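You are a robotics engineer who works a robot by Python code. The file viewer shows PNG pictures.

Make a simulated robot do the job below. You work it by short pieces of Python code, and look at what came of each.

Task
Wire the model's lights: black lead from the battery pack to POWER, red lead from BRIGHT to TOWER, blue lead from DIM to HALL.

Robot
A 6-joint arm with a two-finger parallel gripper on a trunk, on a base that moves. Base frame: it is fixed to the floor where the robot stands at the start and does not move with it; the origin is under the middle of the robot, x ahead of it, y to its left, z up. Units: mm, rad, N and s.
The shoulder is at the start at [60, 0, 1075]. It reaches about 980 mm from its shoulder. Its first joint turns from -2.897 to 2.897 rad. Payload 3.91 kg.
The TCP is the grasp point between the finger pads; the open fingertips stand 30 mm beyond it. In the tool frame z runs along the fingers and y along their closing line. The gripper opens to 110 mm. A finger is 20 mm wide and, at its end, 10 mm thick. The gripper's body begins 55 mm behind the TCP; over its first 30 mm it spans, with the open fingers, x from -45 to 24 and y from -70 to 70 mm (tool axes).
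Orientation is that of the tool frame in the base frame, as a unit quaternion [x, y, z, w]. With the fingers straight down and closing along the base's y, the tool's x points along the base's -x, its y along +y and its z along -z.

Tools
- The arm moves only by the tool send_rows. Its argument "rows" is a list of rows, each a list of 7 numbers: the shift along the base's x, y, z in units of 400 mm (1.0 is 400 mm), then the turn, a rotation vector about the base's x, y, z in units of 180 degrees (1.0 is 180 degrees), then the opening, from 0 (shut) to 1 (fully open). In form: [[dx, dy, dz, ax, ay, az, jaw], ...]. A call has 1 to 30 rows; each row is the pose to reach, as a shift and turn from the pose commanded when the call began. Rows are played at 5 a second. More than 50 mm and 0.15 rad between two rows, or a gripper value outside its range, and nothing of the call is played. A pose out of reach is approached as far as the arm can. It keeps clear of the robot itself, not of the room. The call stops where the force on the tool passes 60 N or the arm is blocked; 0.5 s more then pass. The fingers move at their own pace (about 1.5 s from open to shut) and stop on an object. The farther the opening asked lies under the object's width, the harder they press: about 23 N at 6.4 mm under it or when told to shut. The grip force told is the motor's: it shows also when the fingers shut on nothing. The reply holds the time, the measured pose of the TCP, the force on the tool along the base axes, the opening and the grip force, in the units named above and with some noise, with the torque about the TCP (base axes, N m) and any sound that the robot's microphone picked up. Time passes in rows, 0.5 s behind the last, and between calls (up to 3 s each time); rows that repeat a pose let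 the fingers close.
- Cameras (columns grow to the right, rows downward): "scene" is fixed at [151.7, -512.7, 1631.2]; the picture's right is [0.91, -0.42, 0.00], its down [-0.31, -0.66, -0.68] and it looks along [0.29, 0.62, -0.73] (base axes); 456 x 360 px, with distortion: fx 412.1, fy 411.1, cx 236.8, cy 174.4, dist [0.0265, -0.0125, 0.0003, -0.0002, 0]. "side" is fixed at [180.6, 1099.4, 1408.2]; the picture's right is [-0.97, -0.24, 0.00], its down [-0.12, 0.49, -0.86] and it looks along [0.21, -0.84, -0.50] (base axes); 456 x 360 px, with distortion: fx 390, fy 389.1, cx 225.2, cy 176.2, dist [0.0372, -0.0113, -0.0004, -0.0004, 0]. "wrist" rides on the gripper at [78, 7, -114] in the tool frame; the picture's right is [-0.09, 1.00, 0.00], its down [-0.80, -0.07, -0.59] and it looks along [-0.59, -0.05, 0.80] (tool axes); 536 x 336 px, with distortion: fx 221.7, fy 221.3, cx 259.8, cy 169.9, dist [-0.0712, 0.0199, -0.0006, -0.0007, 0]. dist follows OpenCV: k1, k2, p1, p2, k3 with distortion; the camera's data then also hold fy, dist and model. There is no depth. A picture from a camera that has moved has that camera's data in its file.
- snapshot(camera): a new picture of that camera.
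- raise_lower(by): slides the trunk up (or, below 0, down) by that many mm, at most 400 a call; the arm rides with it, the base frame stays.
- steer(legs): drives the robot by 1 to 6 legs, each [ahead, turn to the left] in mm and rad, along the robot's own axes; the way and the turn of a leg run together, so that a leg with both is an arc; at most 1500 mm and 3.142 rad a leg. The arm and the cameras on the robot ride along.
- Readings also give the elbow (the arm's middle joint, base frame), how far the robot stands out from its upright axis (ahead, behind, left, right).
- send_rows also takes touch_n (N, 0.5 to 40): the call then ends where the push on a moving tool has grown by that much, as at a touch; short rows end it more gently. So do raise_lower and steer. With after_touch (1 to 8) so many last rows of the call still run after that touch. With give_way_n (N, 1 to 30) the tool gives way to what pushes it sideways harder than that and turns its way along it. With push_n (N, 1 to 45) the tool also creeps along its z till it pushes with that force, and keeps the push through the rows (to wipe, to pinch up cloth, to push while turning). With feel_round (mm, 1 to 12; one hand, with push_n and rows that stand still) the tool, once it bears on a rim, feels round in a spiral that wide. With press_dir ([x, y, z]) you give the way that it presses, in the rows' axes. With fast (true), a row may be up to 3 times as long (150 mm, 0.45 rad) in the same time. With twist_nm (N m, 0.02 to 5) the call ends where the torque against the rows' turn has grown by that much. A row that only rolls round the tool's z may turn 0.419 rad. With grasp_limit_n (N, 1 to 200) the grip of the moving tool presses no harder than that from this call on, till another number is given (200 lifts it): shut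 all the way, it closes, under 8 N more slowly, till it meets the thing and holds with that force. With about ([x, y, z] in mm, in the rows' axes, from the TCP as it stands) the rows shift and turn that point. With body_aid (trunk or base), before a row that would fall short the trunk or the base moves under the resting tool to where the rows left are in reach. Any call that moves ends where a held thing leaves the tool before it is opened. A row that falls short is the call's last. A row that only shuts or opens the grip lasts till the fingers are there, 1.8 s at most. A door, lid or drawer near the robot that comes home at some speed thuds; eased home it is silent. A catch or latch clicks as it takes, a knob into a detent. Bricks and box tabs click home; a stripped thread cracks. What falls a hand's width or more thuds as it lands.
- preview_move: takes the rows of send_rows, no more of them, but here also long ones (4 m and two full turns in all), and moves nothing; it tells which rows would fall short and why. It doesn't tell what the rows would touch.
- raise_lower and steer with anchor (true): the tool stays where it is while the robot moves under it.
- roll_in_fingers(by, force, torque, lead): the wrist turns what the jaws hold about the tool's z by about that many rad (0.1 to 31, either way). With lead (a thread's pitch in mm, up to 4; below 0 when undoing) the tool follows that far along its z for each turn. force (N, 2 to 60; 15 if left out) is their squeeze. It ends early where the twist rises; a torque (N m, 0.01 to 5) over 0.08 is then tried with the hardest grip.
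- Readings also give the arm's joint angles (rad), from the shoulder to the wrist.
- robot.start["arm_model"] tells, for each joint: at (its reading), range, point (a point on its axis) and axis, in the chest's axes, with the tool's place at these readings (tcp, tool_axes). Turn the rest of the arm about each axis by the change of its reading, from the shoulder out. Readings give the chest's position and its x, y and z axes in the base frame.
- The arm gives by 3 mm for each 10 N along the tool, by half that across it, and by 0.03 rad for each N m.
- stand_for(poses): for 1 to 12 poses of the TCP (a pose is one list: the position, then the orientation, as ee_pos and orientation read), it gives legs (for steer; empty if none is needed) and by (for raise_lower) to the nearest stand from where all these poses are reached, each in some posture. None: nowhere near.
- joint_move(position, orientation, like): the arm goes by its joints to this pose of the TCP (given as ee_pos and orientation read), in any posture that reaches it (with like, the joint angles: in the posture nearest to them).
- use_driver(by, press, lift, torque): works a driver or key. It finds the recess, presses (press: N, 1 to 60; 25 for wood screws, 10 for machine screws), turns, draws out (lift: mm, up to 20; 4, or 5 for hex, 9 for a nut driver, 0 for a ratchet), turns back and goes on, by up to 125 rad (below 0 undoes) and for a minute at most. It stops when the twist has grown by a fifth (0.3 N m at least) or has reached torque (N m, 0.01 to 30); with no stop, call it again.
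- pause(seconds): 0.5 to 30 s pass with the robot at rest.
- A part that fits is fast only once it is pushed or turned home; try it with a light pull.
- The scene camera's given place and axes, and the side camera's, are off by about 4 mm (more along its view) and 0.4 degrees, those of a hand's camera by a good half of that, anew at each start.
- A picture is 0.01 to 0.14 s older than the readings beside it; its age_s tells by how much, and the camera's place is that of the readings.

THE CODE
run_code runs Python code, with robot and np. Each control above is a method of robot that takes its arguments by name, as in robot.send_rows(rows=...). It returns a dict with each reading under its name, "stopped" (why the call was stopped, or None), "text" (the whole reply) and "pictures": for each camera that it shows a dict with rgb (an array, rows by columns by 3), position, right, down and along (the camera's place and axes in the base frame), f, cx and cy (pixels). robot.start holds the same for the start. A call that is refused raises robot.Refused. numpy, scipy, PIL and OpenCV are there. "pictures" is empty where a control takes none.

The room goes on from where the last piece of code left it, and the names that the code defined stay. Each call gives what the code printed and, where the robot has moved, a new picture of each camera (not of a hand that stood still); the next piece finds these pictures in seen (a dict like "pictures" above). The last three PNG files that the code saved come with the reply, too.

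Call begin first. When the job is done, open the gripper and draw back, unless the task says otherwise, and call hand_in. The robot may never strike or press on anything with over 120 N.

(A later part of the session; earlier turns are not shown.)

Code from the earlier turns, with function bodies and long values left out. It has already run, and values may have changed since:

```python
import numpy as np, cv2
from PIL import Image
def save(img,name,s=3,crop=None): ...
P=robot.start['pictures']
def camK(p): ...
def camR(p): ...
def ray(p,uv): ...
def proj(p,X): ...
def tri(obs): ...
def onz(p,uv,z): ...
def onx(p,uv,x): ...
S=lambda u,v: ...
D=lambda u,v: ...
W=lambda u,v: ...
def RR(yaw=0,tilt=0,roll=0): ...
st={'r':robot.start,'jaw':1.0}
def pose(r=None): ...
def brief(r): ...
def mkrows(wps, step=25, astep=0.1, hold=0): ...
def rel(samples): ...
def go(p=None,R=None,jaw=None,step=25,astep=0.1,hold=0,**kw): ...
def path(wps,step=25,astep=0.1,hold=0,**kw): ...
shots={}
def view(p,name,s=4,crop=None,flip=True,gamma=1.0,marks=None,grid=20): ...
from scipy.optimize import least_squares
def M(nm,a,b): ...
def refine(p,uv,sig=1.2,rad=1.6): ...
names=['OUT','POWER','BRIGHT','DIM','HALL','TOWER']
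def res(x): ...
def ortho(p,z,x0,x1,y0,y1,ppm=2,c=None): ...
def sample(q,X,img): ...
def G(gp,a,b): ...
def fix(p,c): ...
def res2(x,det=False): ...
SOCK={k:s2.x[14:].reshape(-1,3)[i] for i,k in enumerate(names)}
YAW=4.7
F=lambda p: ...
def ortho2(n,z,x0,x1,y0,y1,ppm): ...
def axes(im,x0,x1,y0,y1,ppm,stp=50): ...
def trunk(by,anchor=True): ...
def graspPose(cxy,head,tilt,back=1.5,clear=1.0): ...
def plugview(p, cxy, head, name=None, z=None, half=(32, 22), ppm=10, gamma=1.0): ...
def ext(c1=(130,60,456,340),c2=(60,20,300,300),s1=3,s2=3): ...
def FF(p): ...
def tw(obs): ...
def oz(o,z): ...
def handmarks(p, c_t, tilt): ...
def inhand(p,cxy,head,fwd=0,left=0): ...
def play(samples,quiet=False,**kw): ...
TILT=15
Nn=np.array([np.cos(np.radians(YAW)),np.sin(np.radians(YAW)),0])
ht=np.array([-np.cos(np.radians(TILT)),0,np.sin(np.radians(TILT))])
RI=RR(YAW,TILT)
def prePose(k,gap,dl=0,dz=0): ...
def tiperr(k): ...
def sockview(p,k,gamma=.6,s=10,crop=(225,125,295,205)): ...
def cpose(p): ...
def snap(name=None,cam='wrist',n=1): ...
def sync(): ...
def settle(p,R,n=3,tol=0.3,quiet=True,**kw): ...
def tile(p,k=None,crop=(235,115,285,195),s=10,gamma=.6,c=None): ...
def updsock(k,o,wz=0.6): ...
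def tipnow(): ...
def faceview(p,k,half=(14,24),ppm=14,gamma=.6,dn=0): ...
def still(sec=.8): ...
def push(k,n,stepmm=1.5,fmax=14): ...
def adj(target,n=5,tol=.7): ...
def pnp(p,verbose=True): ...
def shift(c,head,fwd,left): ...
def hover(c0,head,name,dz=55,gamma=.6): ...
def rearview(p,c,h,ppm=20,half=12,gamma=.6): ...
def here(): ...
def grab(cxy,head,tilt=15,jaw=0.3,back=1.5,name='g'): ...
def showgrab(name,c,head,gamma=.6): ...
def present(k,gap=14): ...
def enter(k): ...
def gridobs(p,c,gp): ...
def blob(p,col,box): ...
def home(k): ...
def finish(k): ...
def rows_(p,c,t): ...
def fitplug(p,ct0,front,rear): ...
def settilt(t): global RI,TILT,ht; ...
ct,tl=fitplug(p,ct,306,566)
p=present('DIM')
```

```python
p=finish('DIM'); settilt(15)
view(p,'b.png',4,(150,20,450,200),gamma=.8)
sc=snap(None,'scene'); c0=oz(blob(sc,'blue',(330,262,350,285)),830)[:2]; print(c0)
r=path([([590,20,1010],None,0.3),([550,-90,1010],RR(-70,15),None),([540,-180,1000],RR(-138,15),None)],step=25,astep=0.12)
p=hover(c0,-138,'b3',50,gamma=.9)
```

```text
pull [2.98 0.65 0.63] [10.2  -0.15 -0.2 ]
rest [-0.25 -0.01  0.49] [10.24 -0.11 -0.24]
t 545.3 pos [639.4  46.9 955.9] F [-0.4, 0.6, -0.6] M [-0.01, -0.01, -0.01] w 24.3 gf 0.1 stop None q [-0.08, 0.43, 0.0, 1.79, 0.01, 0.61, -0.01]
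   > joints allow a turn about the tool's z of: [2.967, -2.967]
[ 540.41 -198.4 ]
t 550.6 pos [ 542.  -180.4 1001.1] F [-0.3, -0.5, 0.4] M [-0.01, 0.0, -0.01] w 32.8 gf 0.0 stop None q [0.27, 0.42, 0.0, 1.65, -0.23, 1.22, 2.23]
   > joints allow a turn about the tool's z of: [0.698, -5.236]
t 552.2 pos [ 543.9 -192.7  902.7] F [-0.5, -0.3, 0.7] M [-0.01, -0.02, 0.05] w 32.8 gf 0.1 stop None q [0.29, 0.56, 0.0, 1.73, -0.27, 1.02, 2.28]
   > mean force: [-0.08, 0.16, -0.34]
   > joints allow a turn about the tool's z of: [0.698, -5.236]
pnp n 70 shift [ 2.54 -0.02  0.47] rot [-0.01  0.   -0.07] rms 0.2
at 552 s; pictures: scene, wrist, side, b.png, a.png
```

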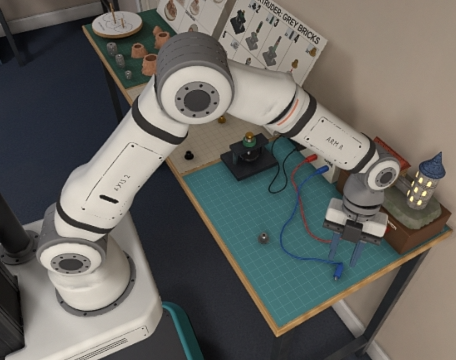

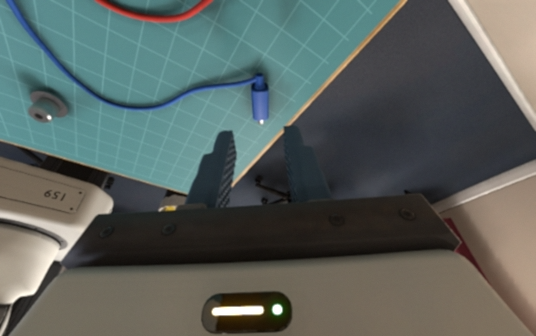

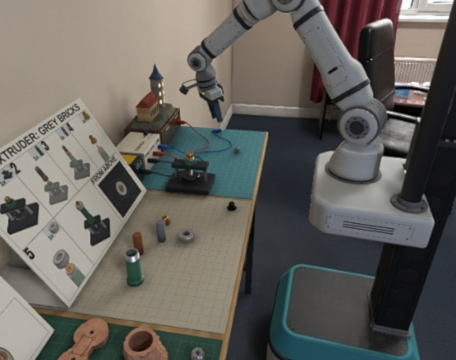

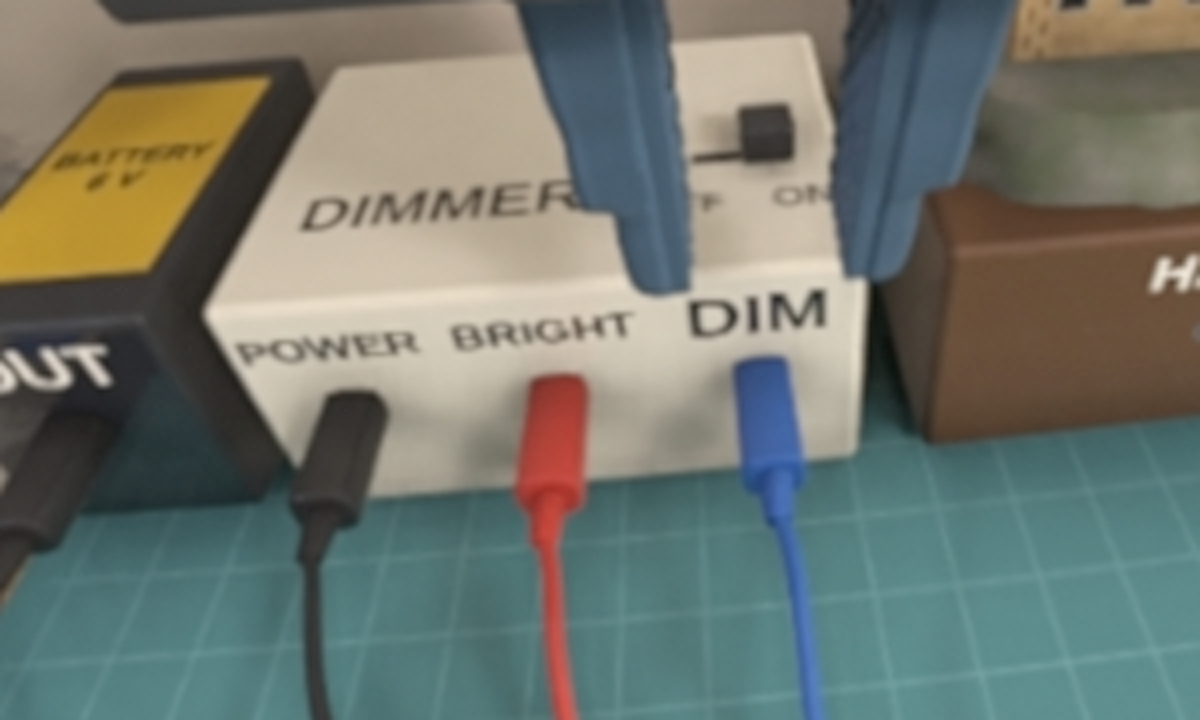

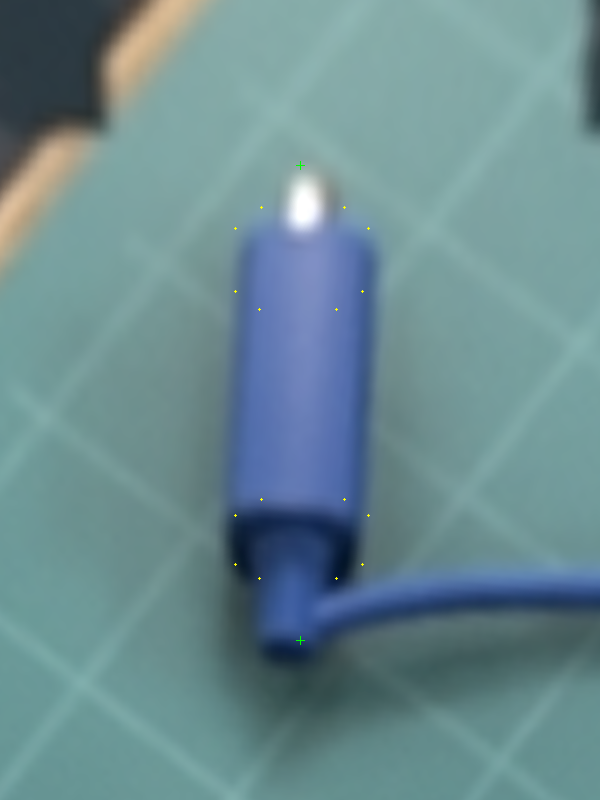

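```python
c1=shift(c0,-138,-1.3,0.0); plugview(p,c1,-141.3,'b.png',gamma=.9)
r=grab(c1,-141.3,jaw=0.24,back=1.2,name='bR'); showgrab('bR',c1,-141.3,.9); print(inhand(shots['bR_shut'],c1,-141.3))
```

```text
settled, error [ 0.1   0.13 -0.51] [ 0.06 -0.06  0.17]
force [ 0.   -0.08 -0.12]
pnp n 48 shift [ 2.04 -0.94 -0.37] rot [-0.    0.06 -0.03] rms 0.57
t 558.8 pos [ 546.9 -194.   854. ] F [0.3, 0.2, -0.2] M [0.01, 0.02, -0.03] w 13.0 gf 23.0 stop None q [0.3, 0.64, 0.0, 1.74, -0.27, 0.93, 2.35]
   > mean force: [-0.2, -0.04, 0.15]
   > joints allow a turn about the tool's z of: [0.524, -5.236]
pnp n 52 shift [ 2.13 -0.92 -0.3 ] rot [-0.    0.06 -0.03] rms 0.31
[-1.87 -0.92 24.81]
at 559 s; pictures: scene, wrist, side, b.png, a.png
```

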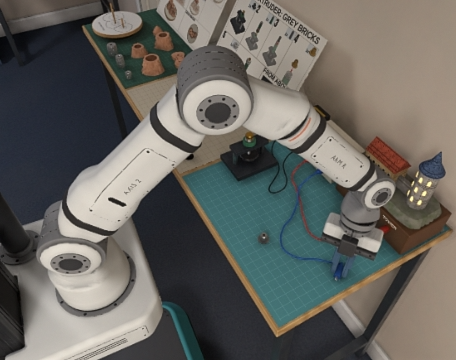

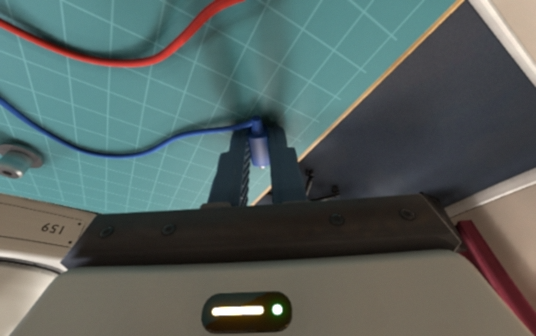

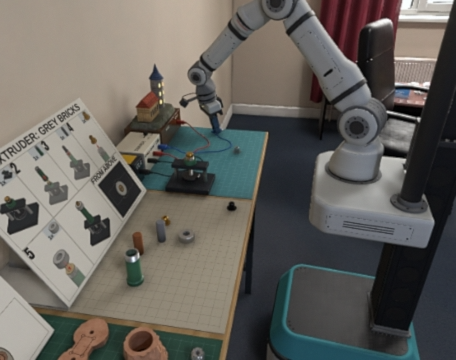

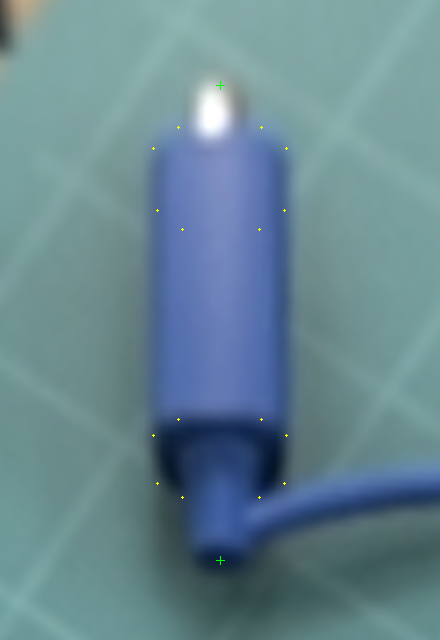

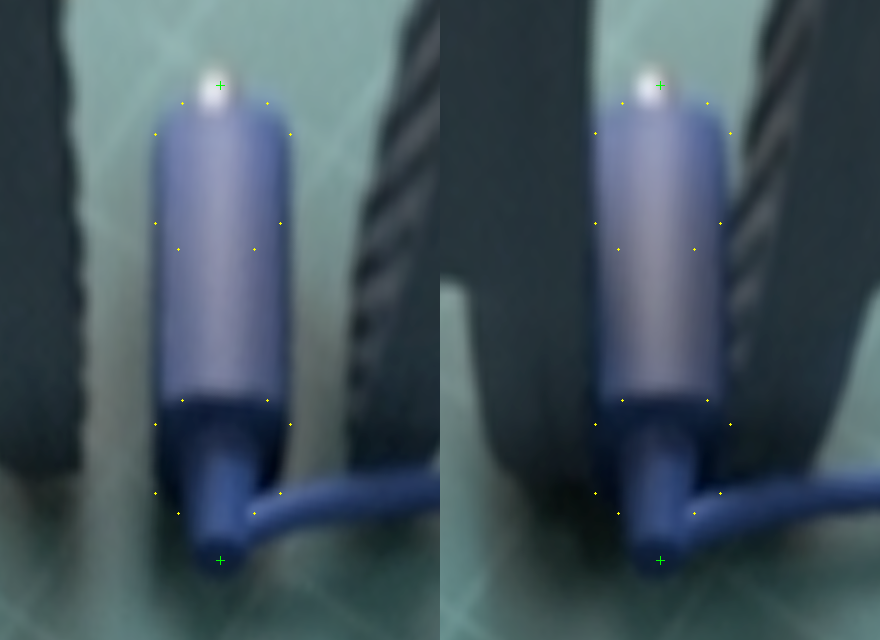

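```python
ct=np.array([-1.7,-0.55,24.8]); sync()
r=path([([546,-190,900],None,None),([555,-160,950],RR(-95,15),None),([580,-105,960],RR(-40,15),None),([612,-70,950],RR(-5,15),None),(prePose('HALL',16,0,30),RI,None)],step=9,astep=0.07,hold=1)
p=present('HALL')
Image.fromarray(np.hstack([tile(shots['bR_shut'],gamma=.9)[0],tile(p,'HALL',gamma=.7)[0]])).save('c.png')
A,B=ext((190,60,456,320),(100,60,260,220),4,5)
```

```text
t 568.9 pos [630.9 -63.6 917.4] F [-0.1, 0.4, -1.0] M [0.01, 0.02, 0.02] w 13.0 gf 23.1 stop None q [0.13, 0.48, 0.0, 1.82, 0.11, 0.59, -0.29]
   > joints allow a turn about the tool's z of: [3.316, -2.618]
settled, error [-0.3  -0.59  0.55] [ 0.21 -0.22 -0.35]
force [ 0.03 -0.12 -0.18] tip [-14.21  -0.74   0.56]
pnp n 58 shift [0.26 0.38 0.54] rot [-0.02  0.01 -0.02] rms 0.08
at 573 s; pictures: scene, wrist, side, c.png, a.png, b.png
```

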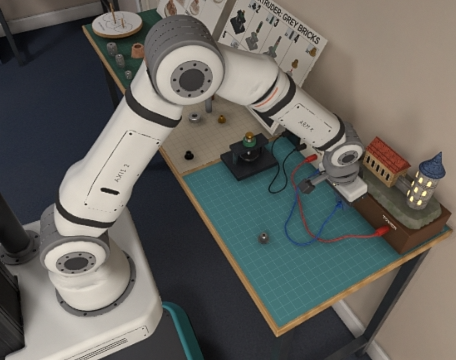

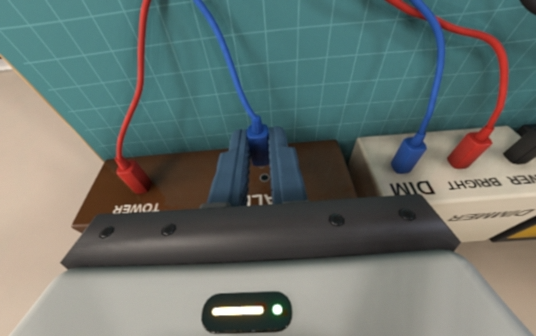

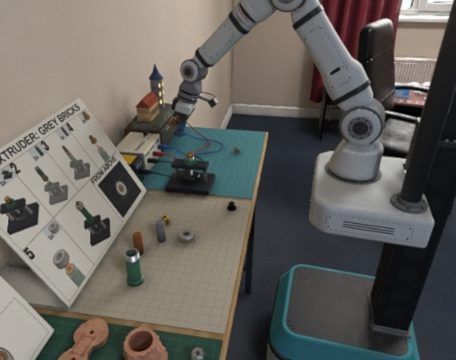

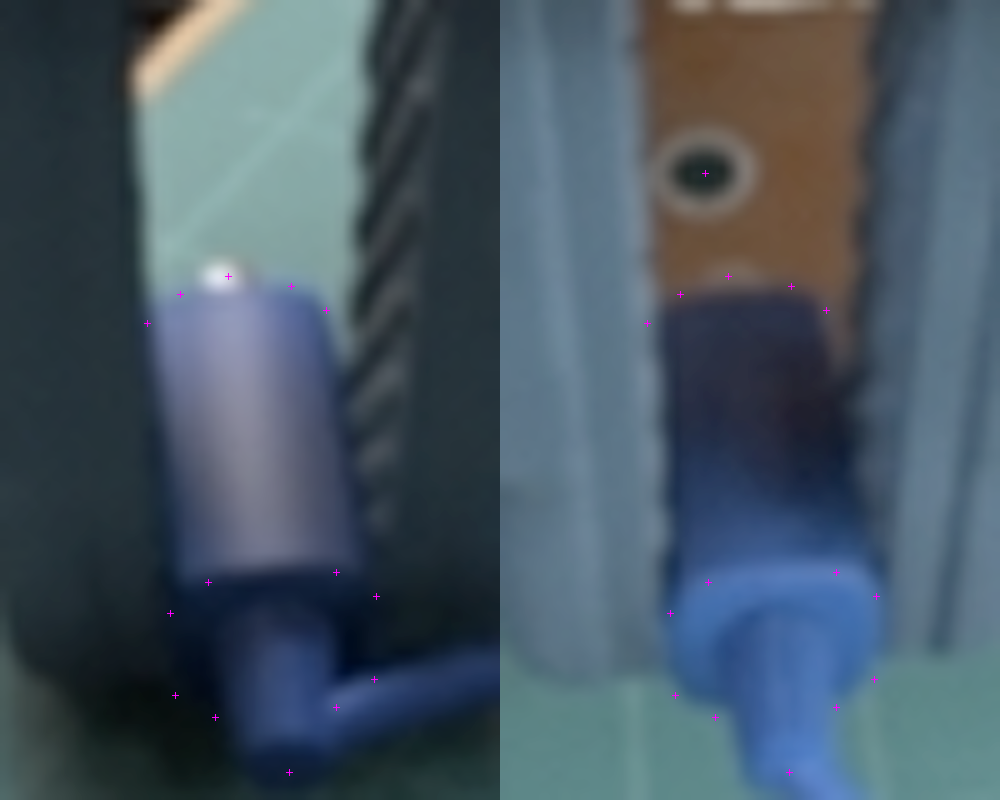

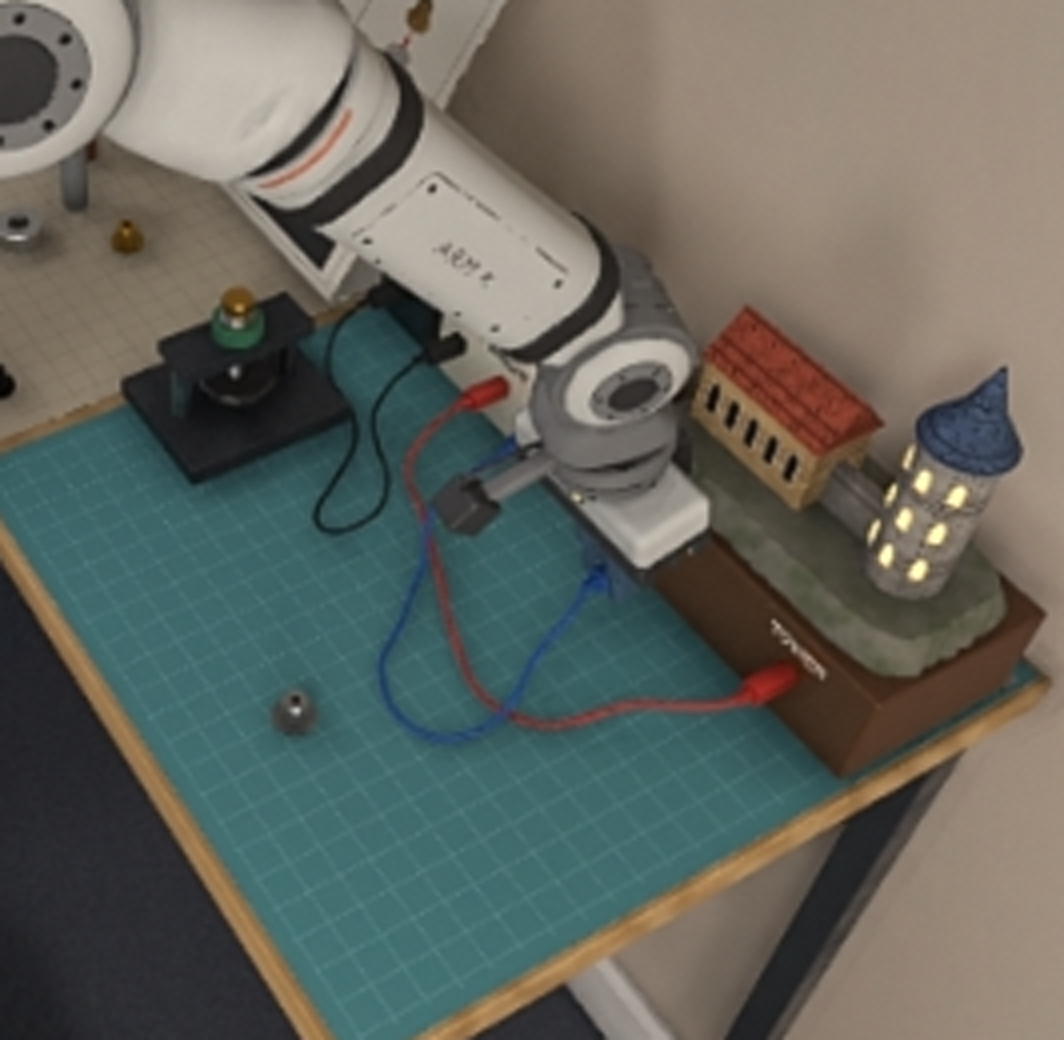

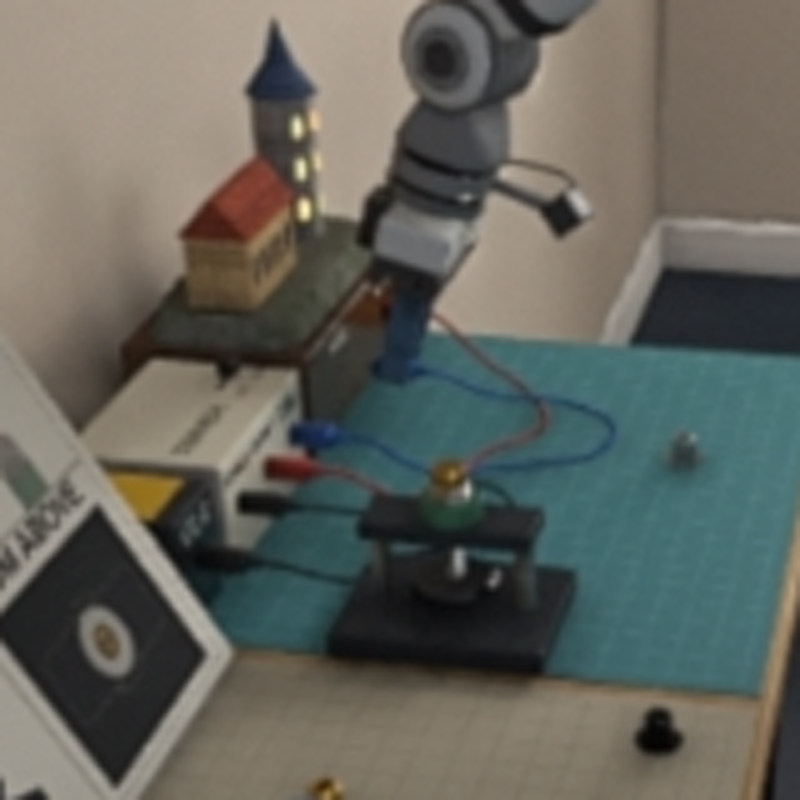

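```python
enter('HALL')
```

```text
settled, error [ 0.16  0.13 -0.22] [ 0.24 -0.09  0.15]
t 575.9 pos [646.2 -63.6 885.7] F [-1.1, -0.8, 1.4] M [-0.02, -0.04, 0.01] w 13.0 gf 23.0 stop stopped in row 6: the force on the tool changed by as much as was asked; the commanded pose now lies on the row's line, as far along as the tool got q [0.13, 0.56, 0.0, 1.78, 0.1, 0.55, -0.29]
   > joints allow a turn about the tool's z of: [3.316, -2.618]
   > stopped in row 6: the force on the tool changed by as much as was asked; the commanded pose now lies on the row's line, as far along as the tool got
force [ 0.35 -0.7   1.12] tip [ 0.55  0.15 -0.3 ]
at 576 s; pictures: scene, wrist, side, a.png
```

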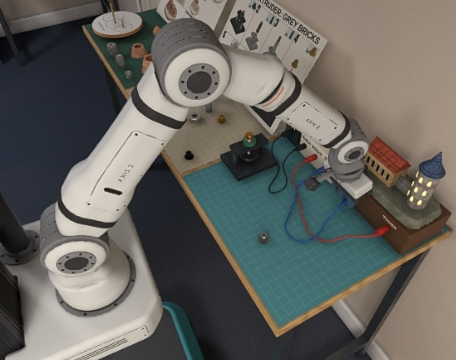

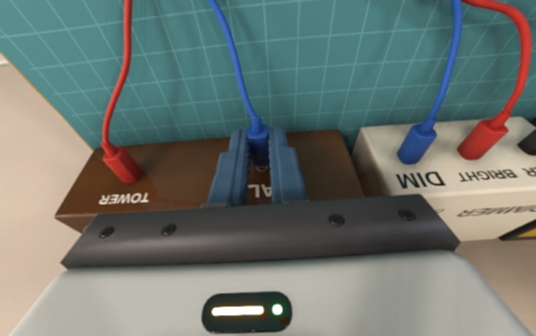

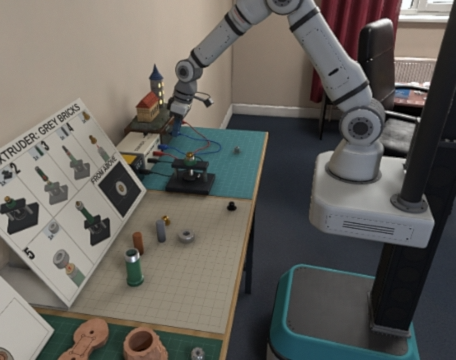

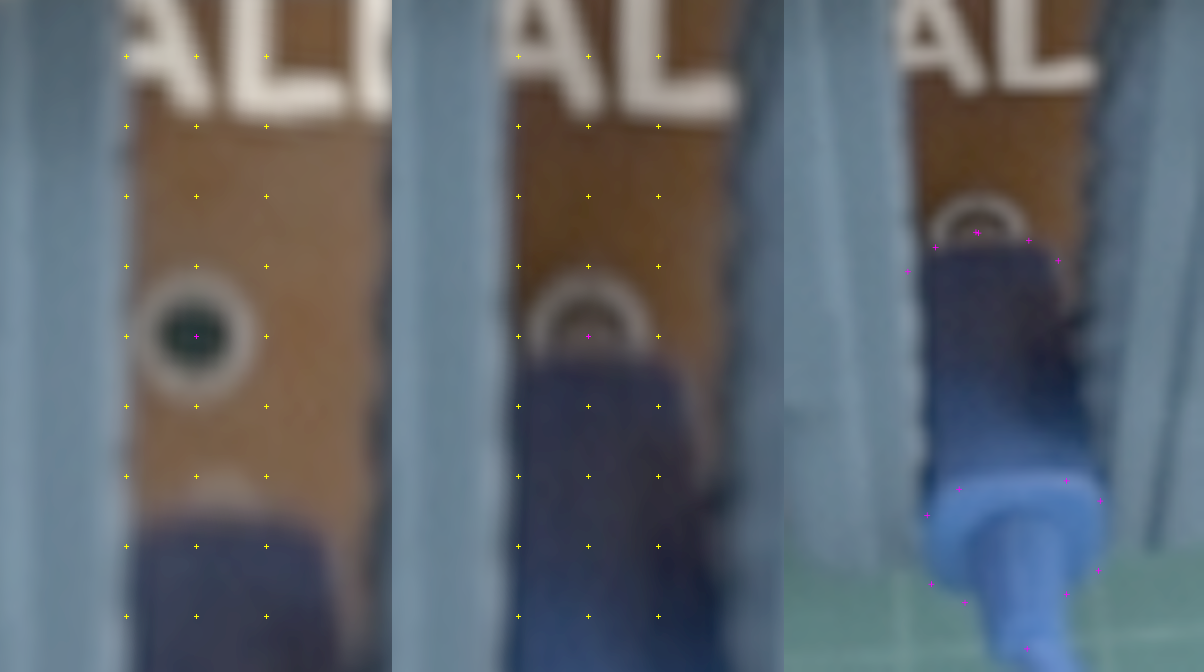

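```python
home('HALL')
```

```text
0 f [-1.32  1.57 -1.9 ] tip [ 1.19  0.08 -0.11] ee [647.2, -63.0, 885.8] 13.0 []
1 f [-3.05  0.04 -0.57] tip [ 2.46  0.11 -0.21] ee [648.3, -64.2, 887.3] 13.0 []
2 f [-4.58  0.59 -0.13] tip [ 3.62  0.07 -0.2 ] ee [648.8, -62.7, 886.1] 13.0 []
3 f [-5.77  0.91  0.08] tip [ 3.91  0.07 -0.2 ] ee [649.1, -62.7, 886.1] 13.0 []
4 f [-8.27 -0.72  0.46] tip [ 4.76  0.05 -0.24] ee [650.8, -62.6, 886.9] 13.0 []
5 f [-9.32 -0.6  -0.3 ] tip [ 5.78  0.06 -0.24] ee [651.3, -63.2, 887.3] 13.0 []
6 f [-12.49  -1.28  -0.04] tip [ 6.08  0.06 -0.26] ee [651.7, -63.2, 887.4] 13.0 []
7 f [-8.86 -0.6  -0.88] tip [ 9.04  0.06 -0.16] ee [655.7, -62.5, 885.7] 13.0 ['heard: snap']
8 f [-10.21   0.77  -0.24] tip [ 9.88  0.06 -0.16] ee [656.7, -62.7, 886.5] 13.0 []
9 f [-15.45  -0.58   0.06] tip [ 9.91  0.05 -0.19] ee [656.8, -62.6, 886.6] 13.0 []
at 593 s; pictures: scene, wrist, side, a.png
```

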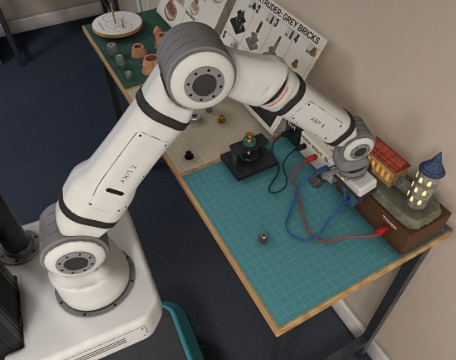

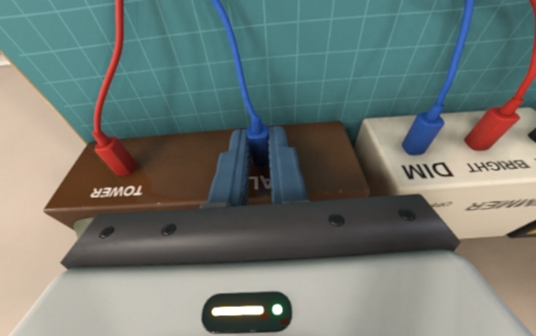

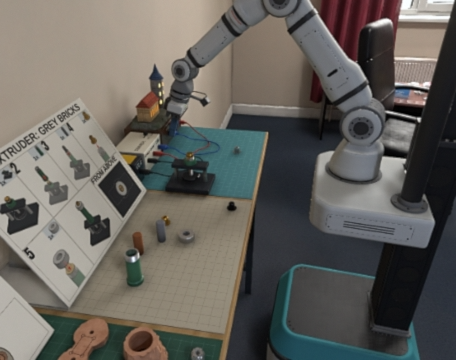

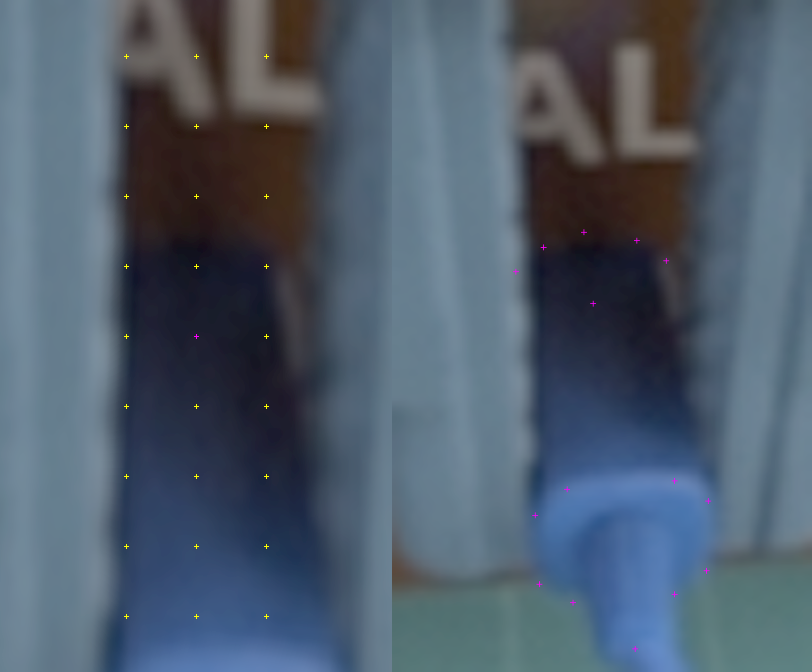

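```python
p=finish('HALL')
r=go([600,-60,1000],RR(YAW,5),step=15,quiet=True); r=go(None,None,1.0,hold=1,quiet=True)
r=go([630,-90,1010],RR(YAW,0),step=15,hold=1,quiet=True); f1=pnp(snap('f1',n=2))
r=go([620,120,1010],RR(YAW,0),step=20,hold=1,quiet=True); f2=pnp(snap('f2',n=2))
Image.fromarray(np.hstack([plugview(f2 if k in names[:4] else f1,(SOCK[k]-14*Nn)[:2],YAW,z=SOCK[k][2],half=(32,14),gamma=.6) for k in names])).save('c.png')
r=go([400,60,1150],RR(YAW,15),step=25,hold=2); f3=snap('f3',n=2)
view(f3,'b.png',4,(60,20,480,205))
r=go([300,330,1189],RR(0,0),step=25,hold=2); r=robot.pause(seconds=5); st['r']=r
a=snap(None,'scene',3)
Image.fromarray(np.hstack([cv2.resize(q['rgb'][0:340,70:456],None,fx=2.4,fy=2.4,interpolation=cv2.INTER_CUBIC) for q in (P['scene'],a)])).save('a.png')
```

```text
pull [3.23 0.7  0.37] [ 9.91  0.03 -0.14]
rest [-0.36 -0.44  0.36] [ 9.87  0.1  -0.15]
t 616.2 pos [649.5 -64.1 955.1] F [0.1, -0.2, 0.3] M [-0.02, 0.0, 0.03] w 24.2 gf 0.0 stop None q [0.13, 0.47, 0.0, 1.71, 0.08, 0.71, -0.26]
   > joints allow a turn about the tool's z of: [3.142, -2.618]
pnp n 74 shift [-0.39 -0.03  0.54] rot [-0.02  0.03 -0.02] rms 0.11
pnp n 74 shift [0.13 0.21 0.08] rot [-0.09  0.01  0.03] rms 0.13
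t 626.0 pos [ 400.3   61.2 1149.9] F [0.6, 0.4, -0.5] M [0.03, -0.01, -0.02] w 110.0 gf 0.1 stop None q [-0.19, -0.29, 0.0, 2.07, -0.04, 1.09, 0.13]
   > mean force: [-0.44, 0.07, 0.16]
   > joints allow a turn about the tool's z of: [2.793, -3.142]
t 629.2 pos [ 298.7  328.3 1190. ] F [-0.1, 0.1, 0.2] M [0.0, 0.02, -0.02] w 110.0 gf 0.1 stop None q [-0.94, -0.01, 0.0, 1.68, -0.0, 1.47, 0.94]
   > mean force: [-0.24, 0.3, -0.27]
   > joints allow a turn about the tool's z of: [1.92, -3.84]
at 634 s; pictures: scene, wrist, side, c.png, b.png, a.png
```

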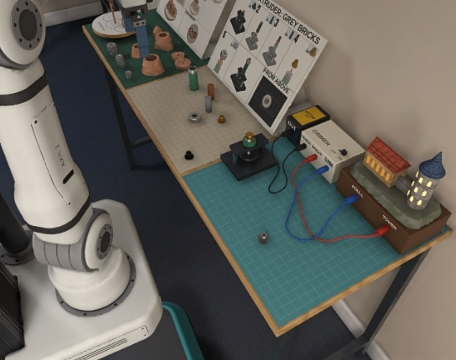

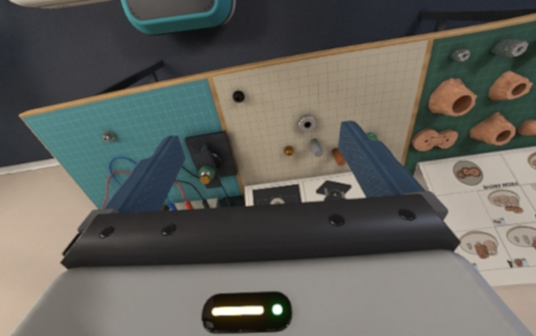

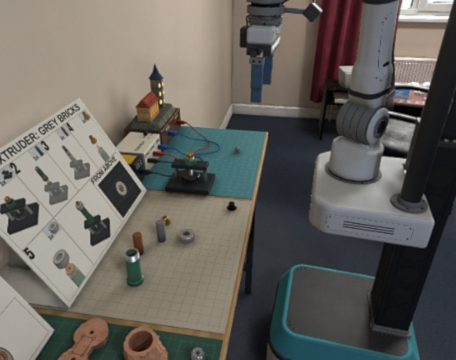

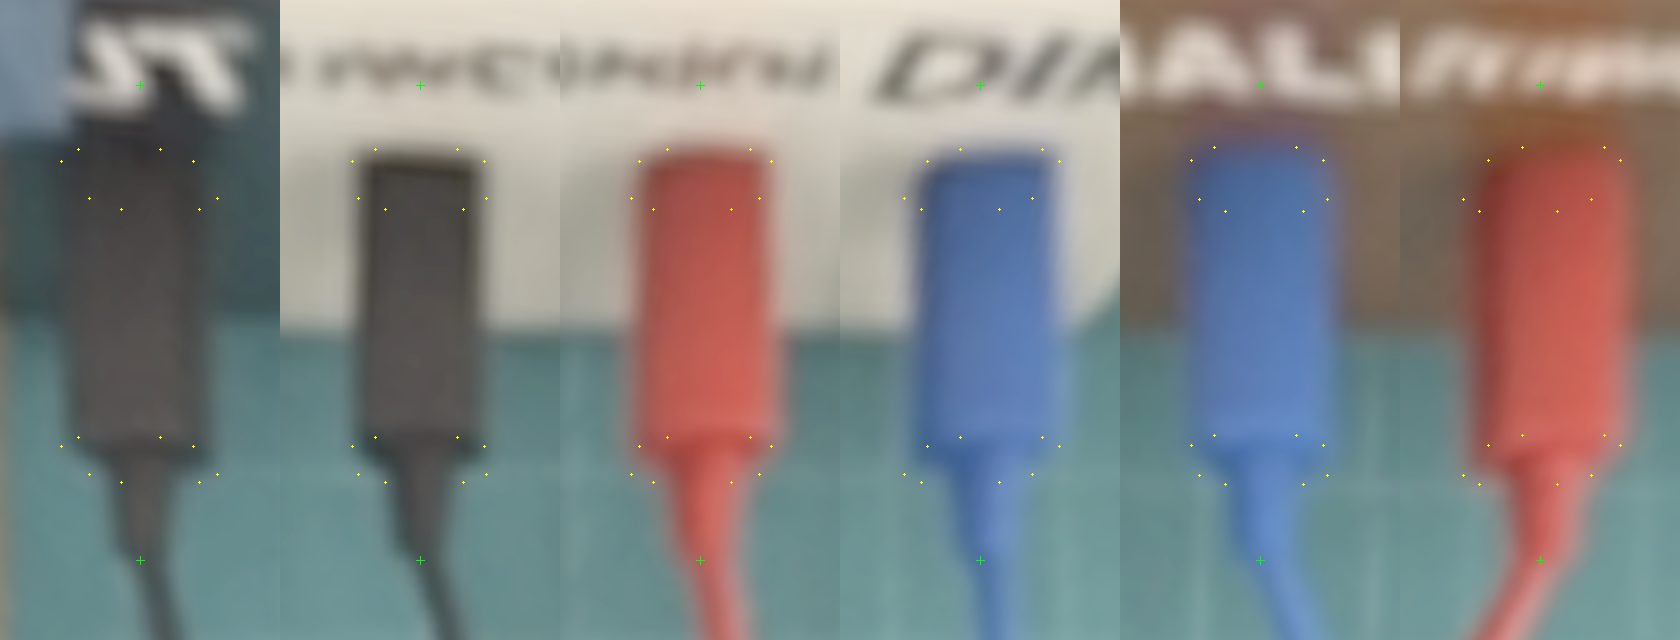

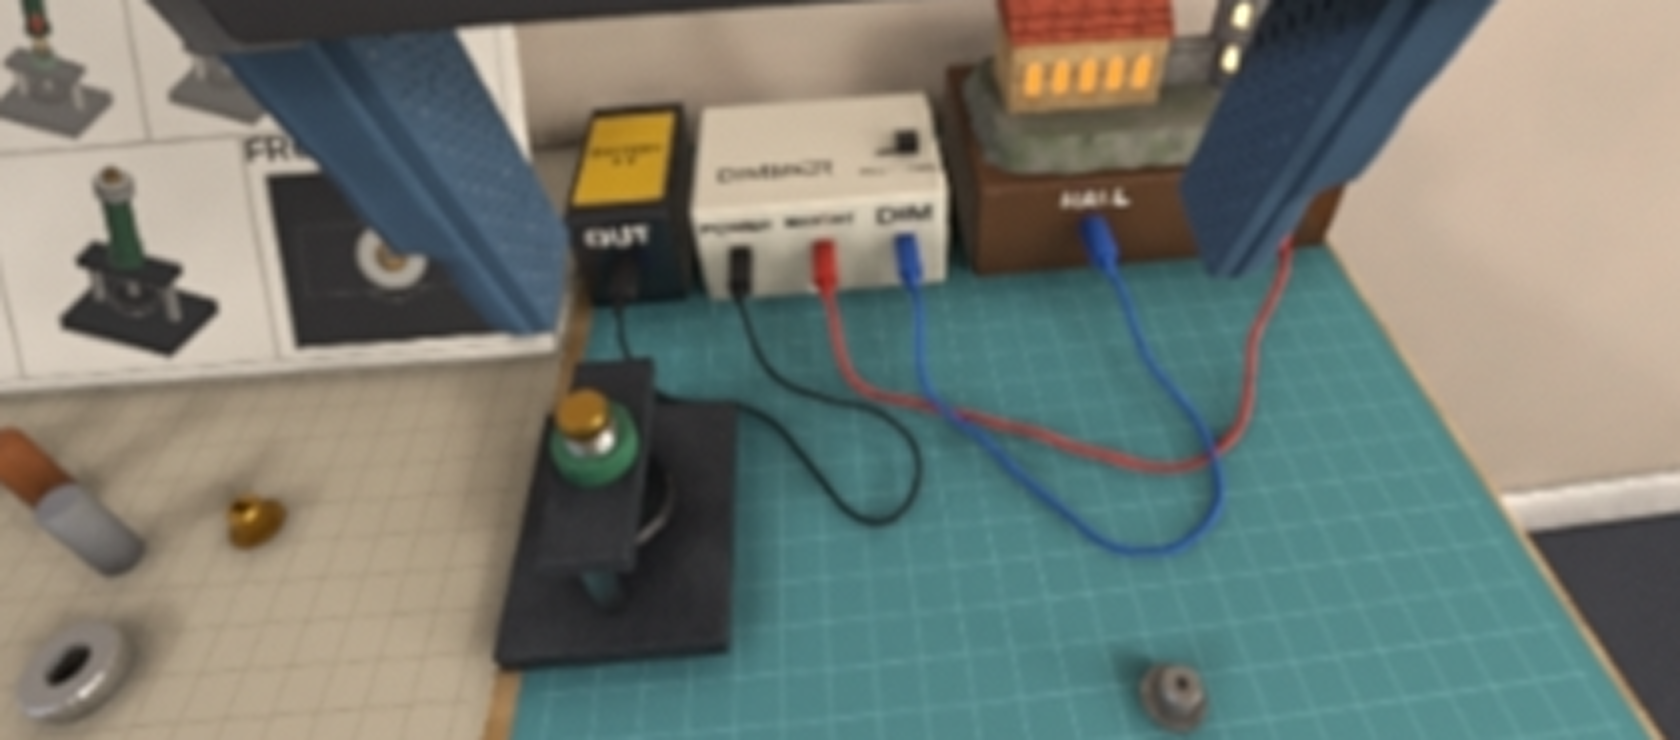

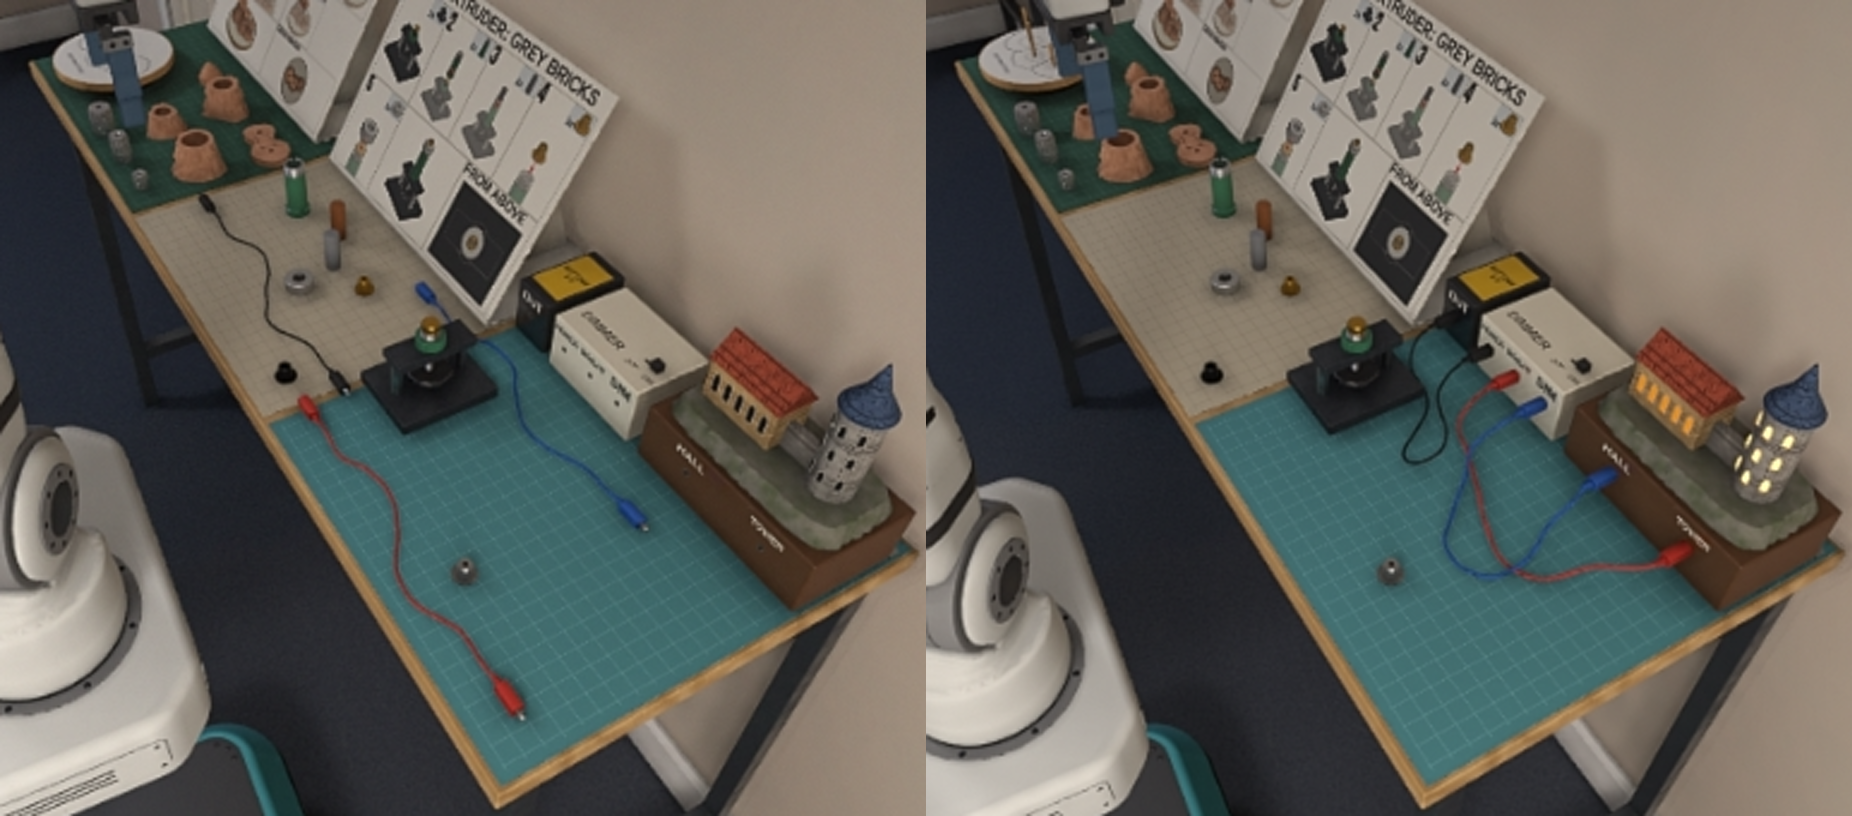

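Request:
hand_in()

```text
Handed in.
```

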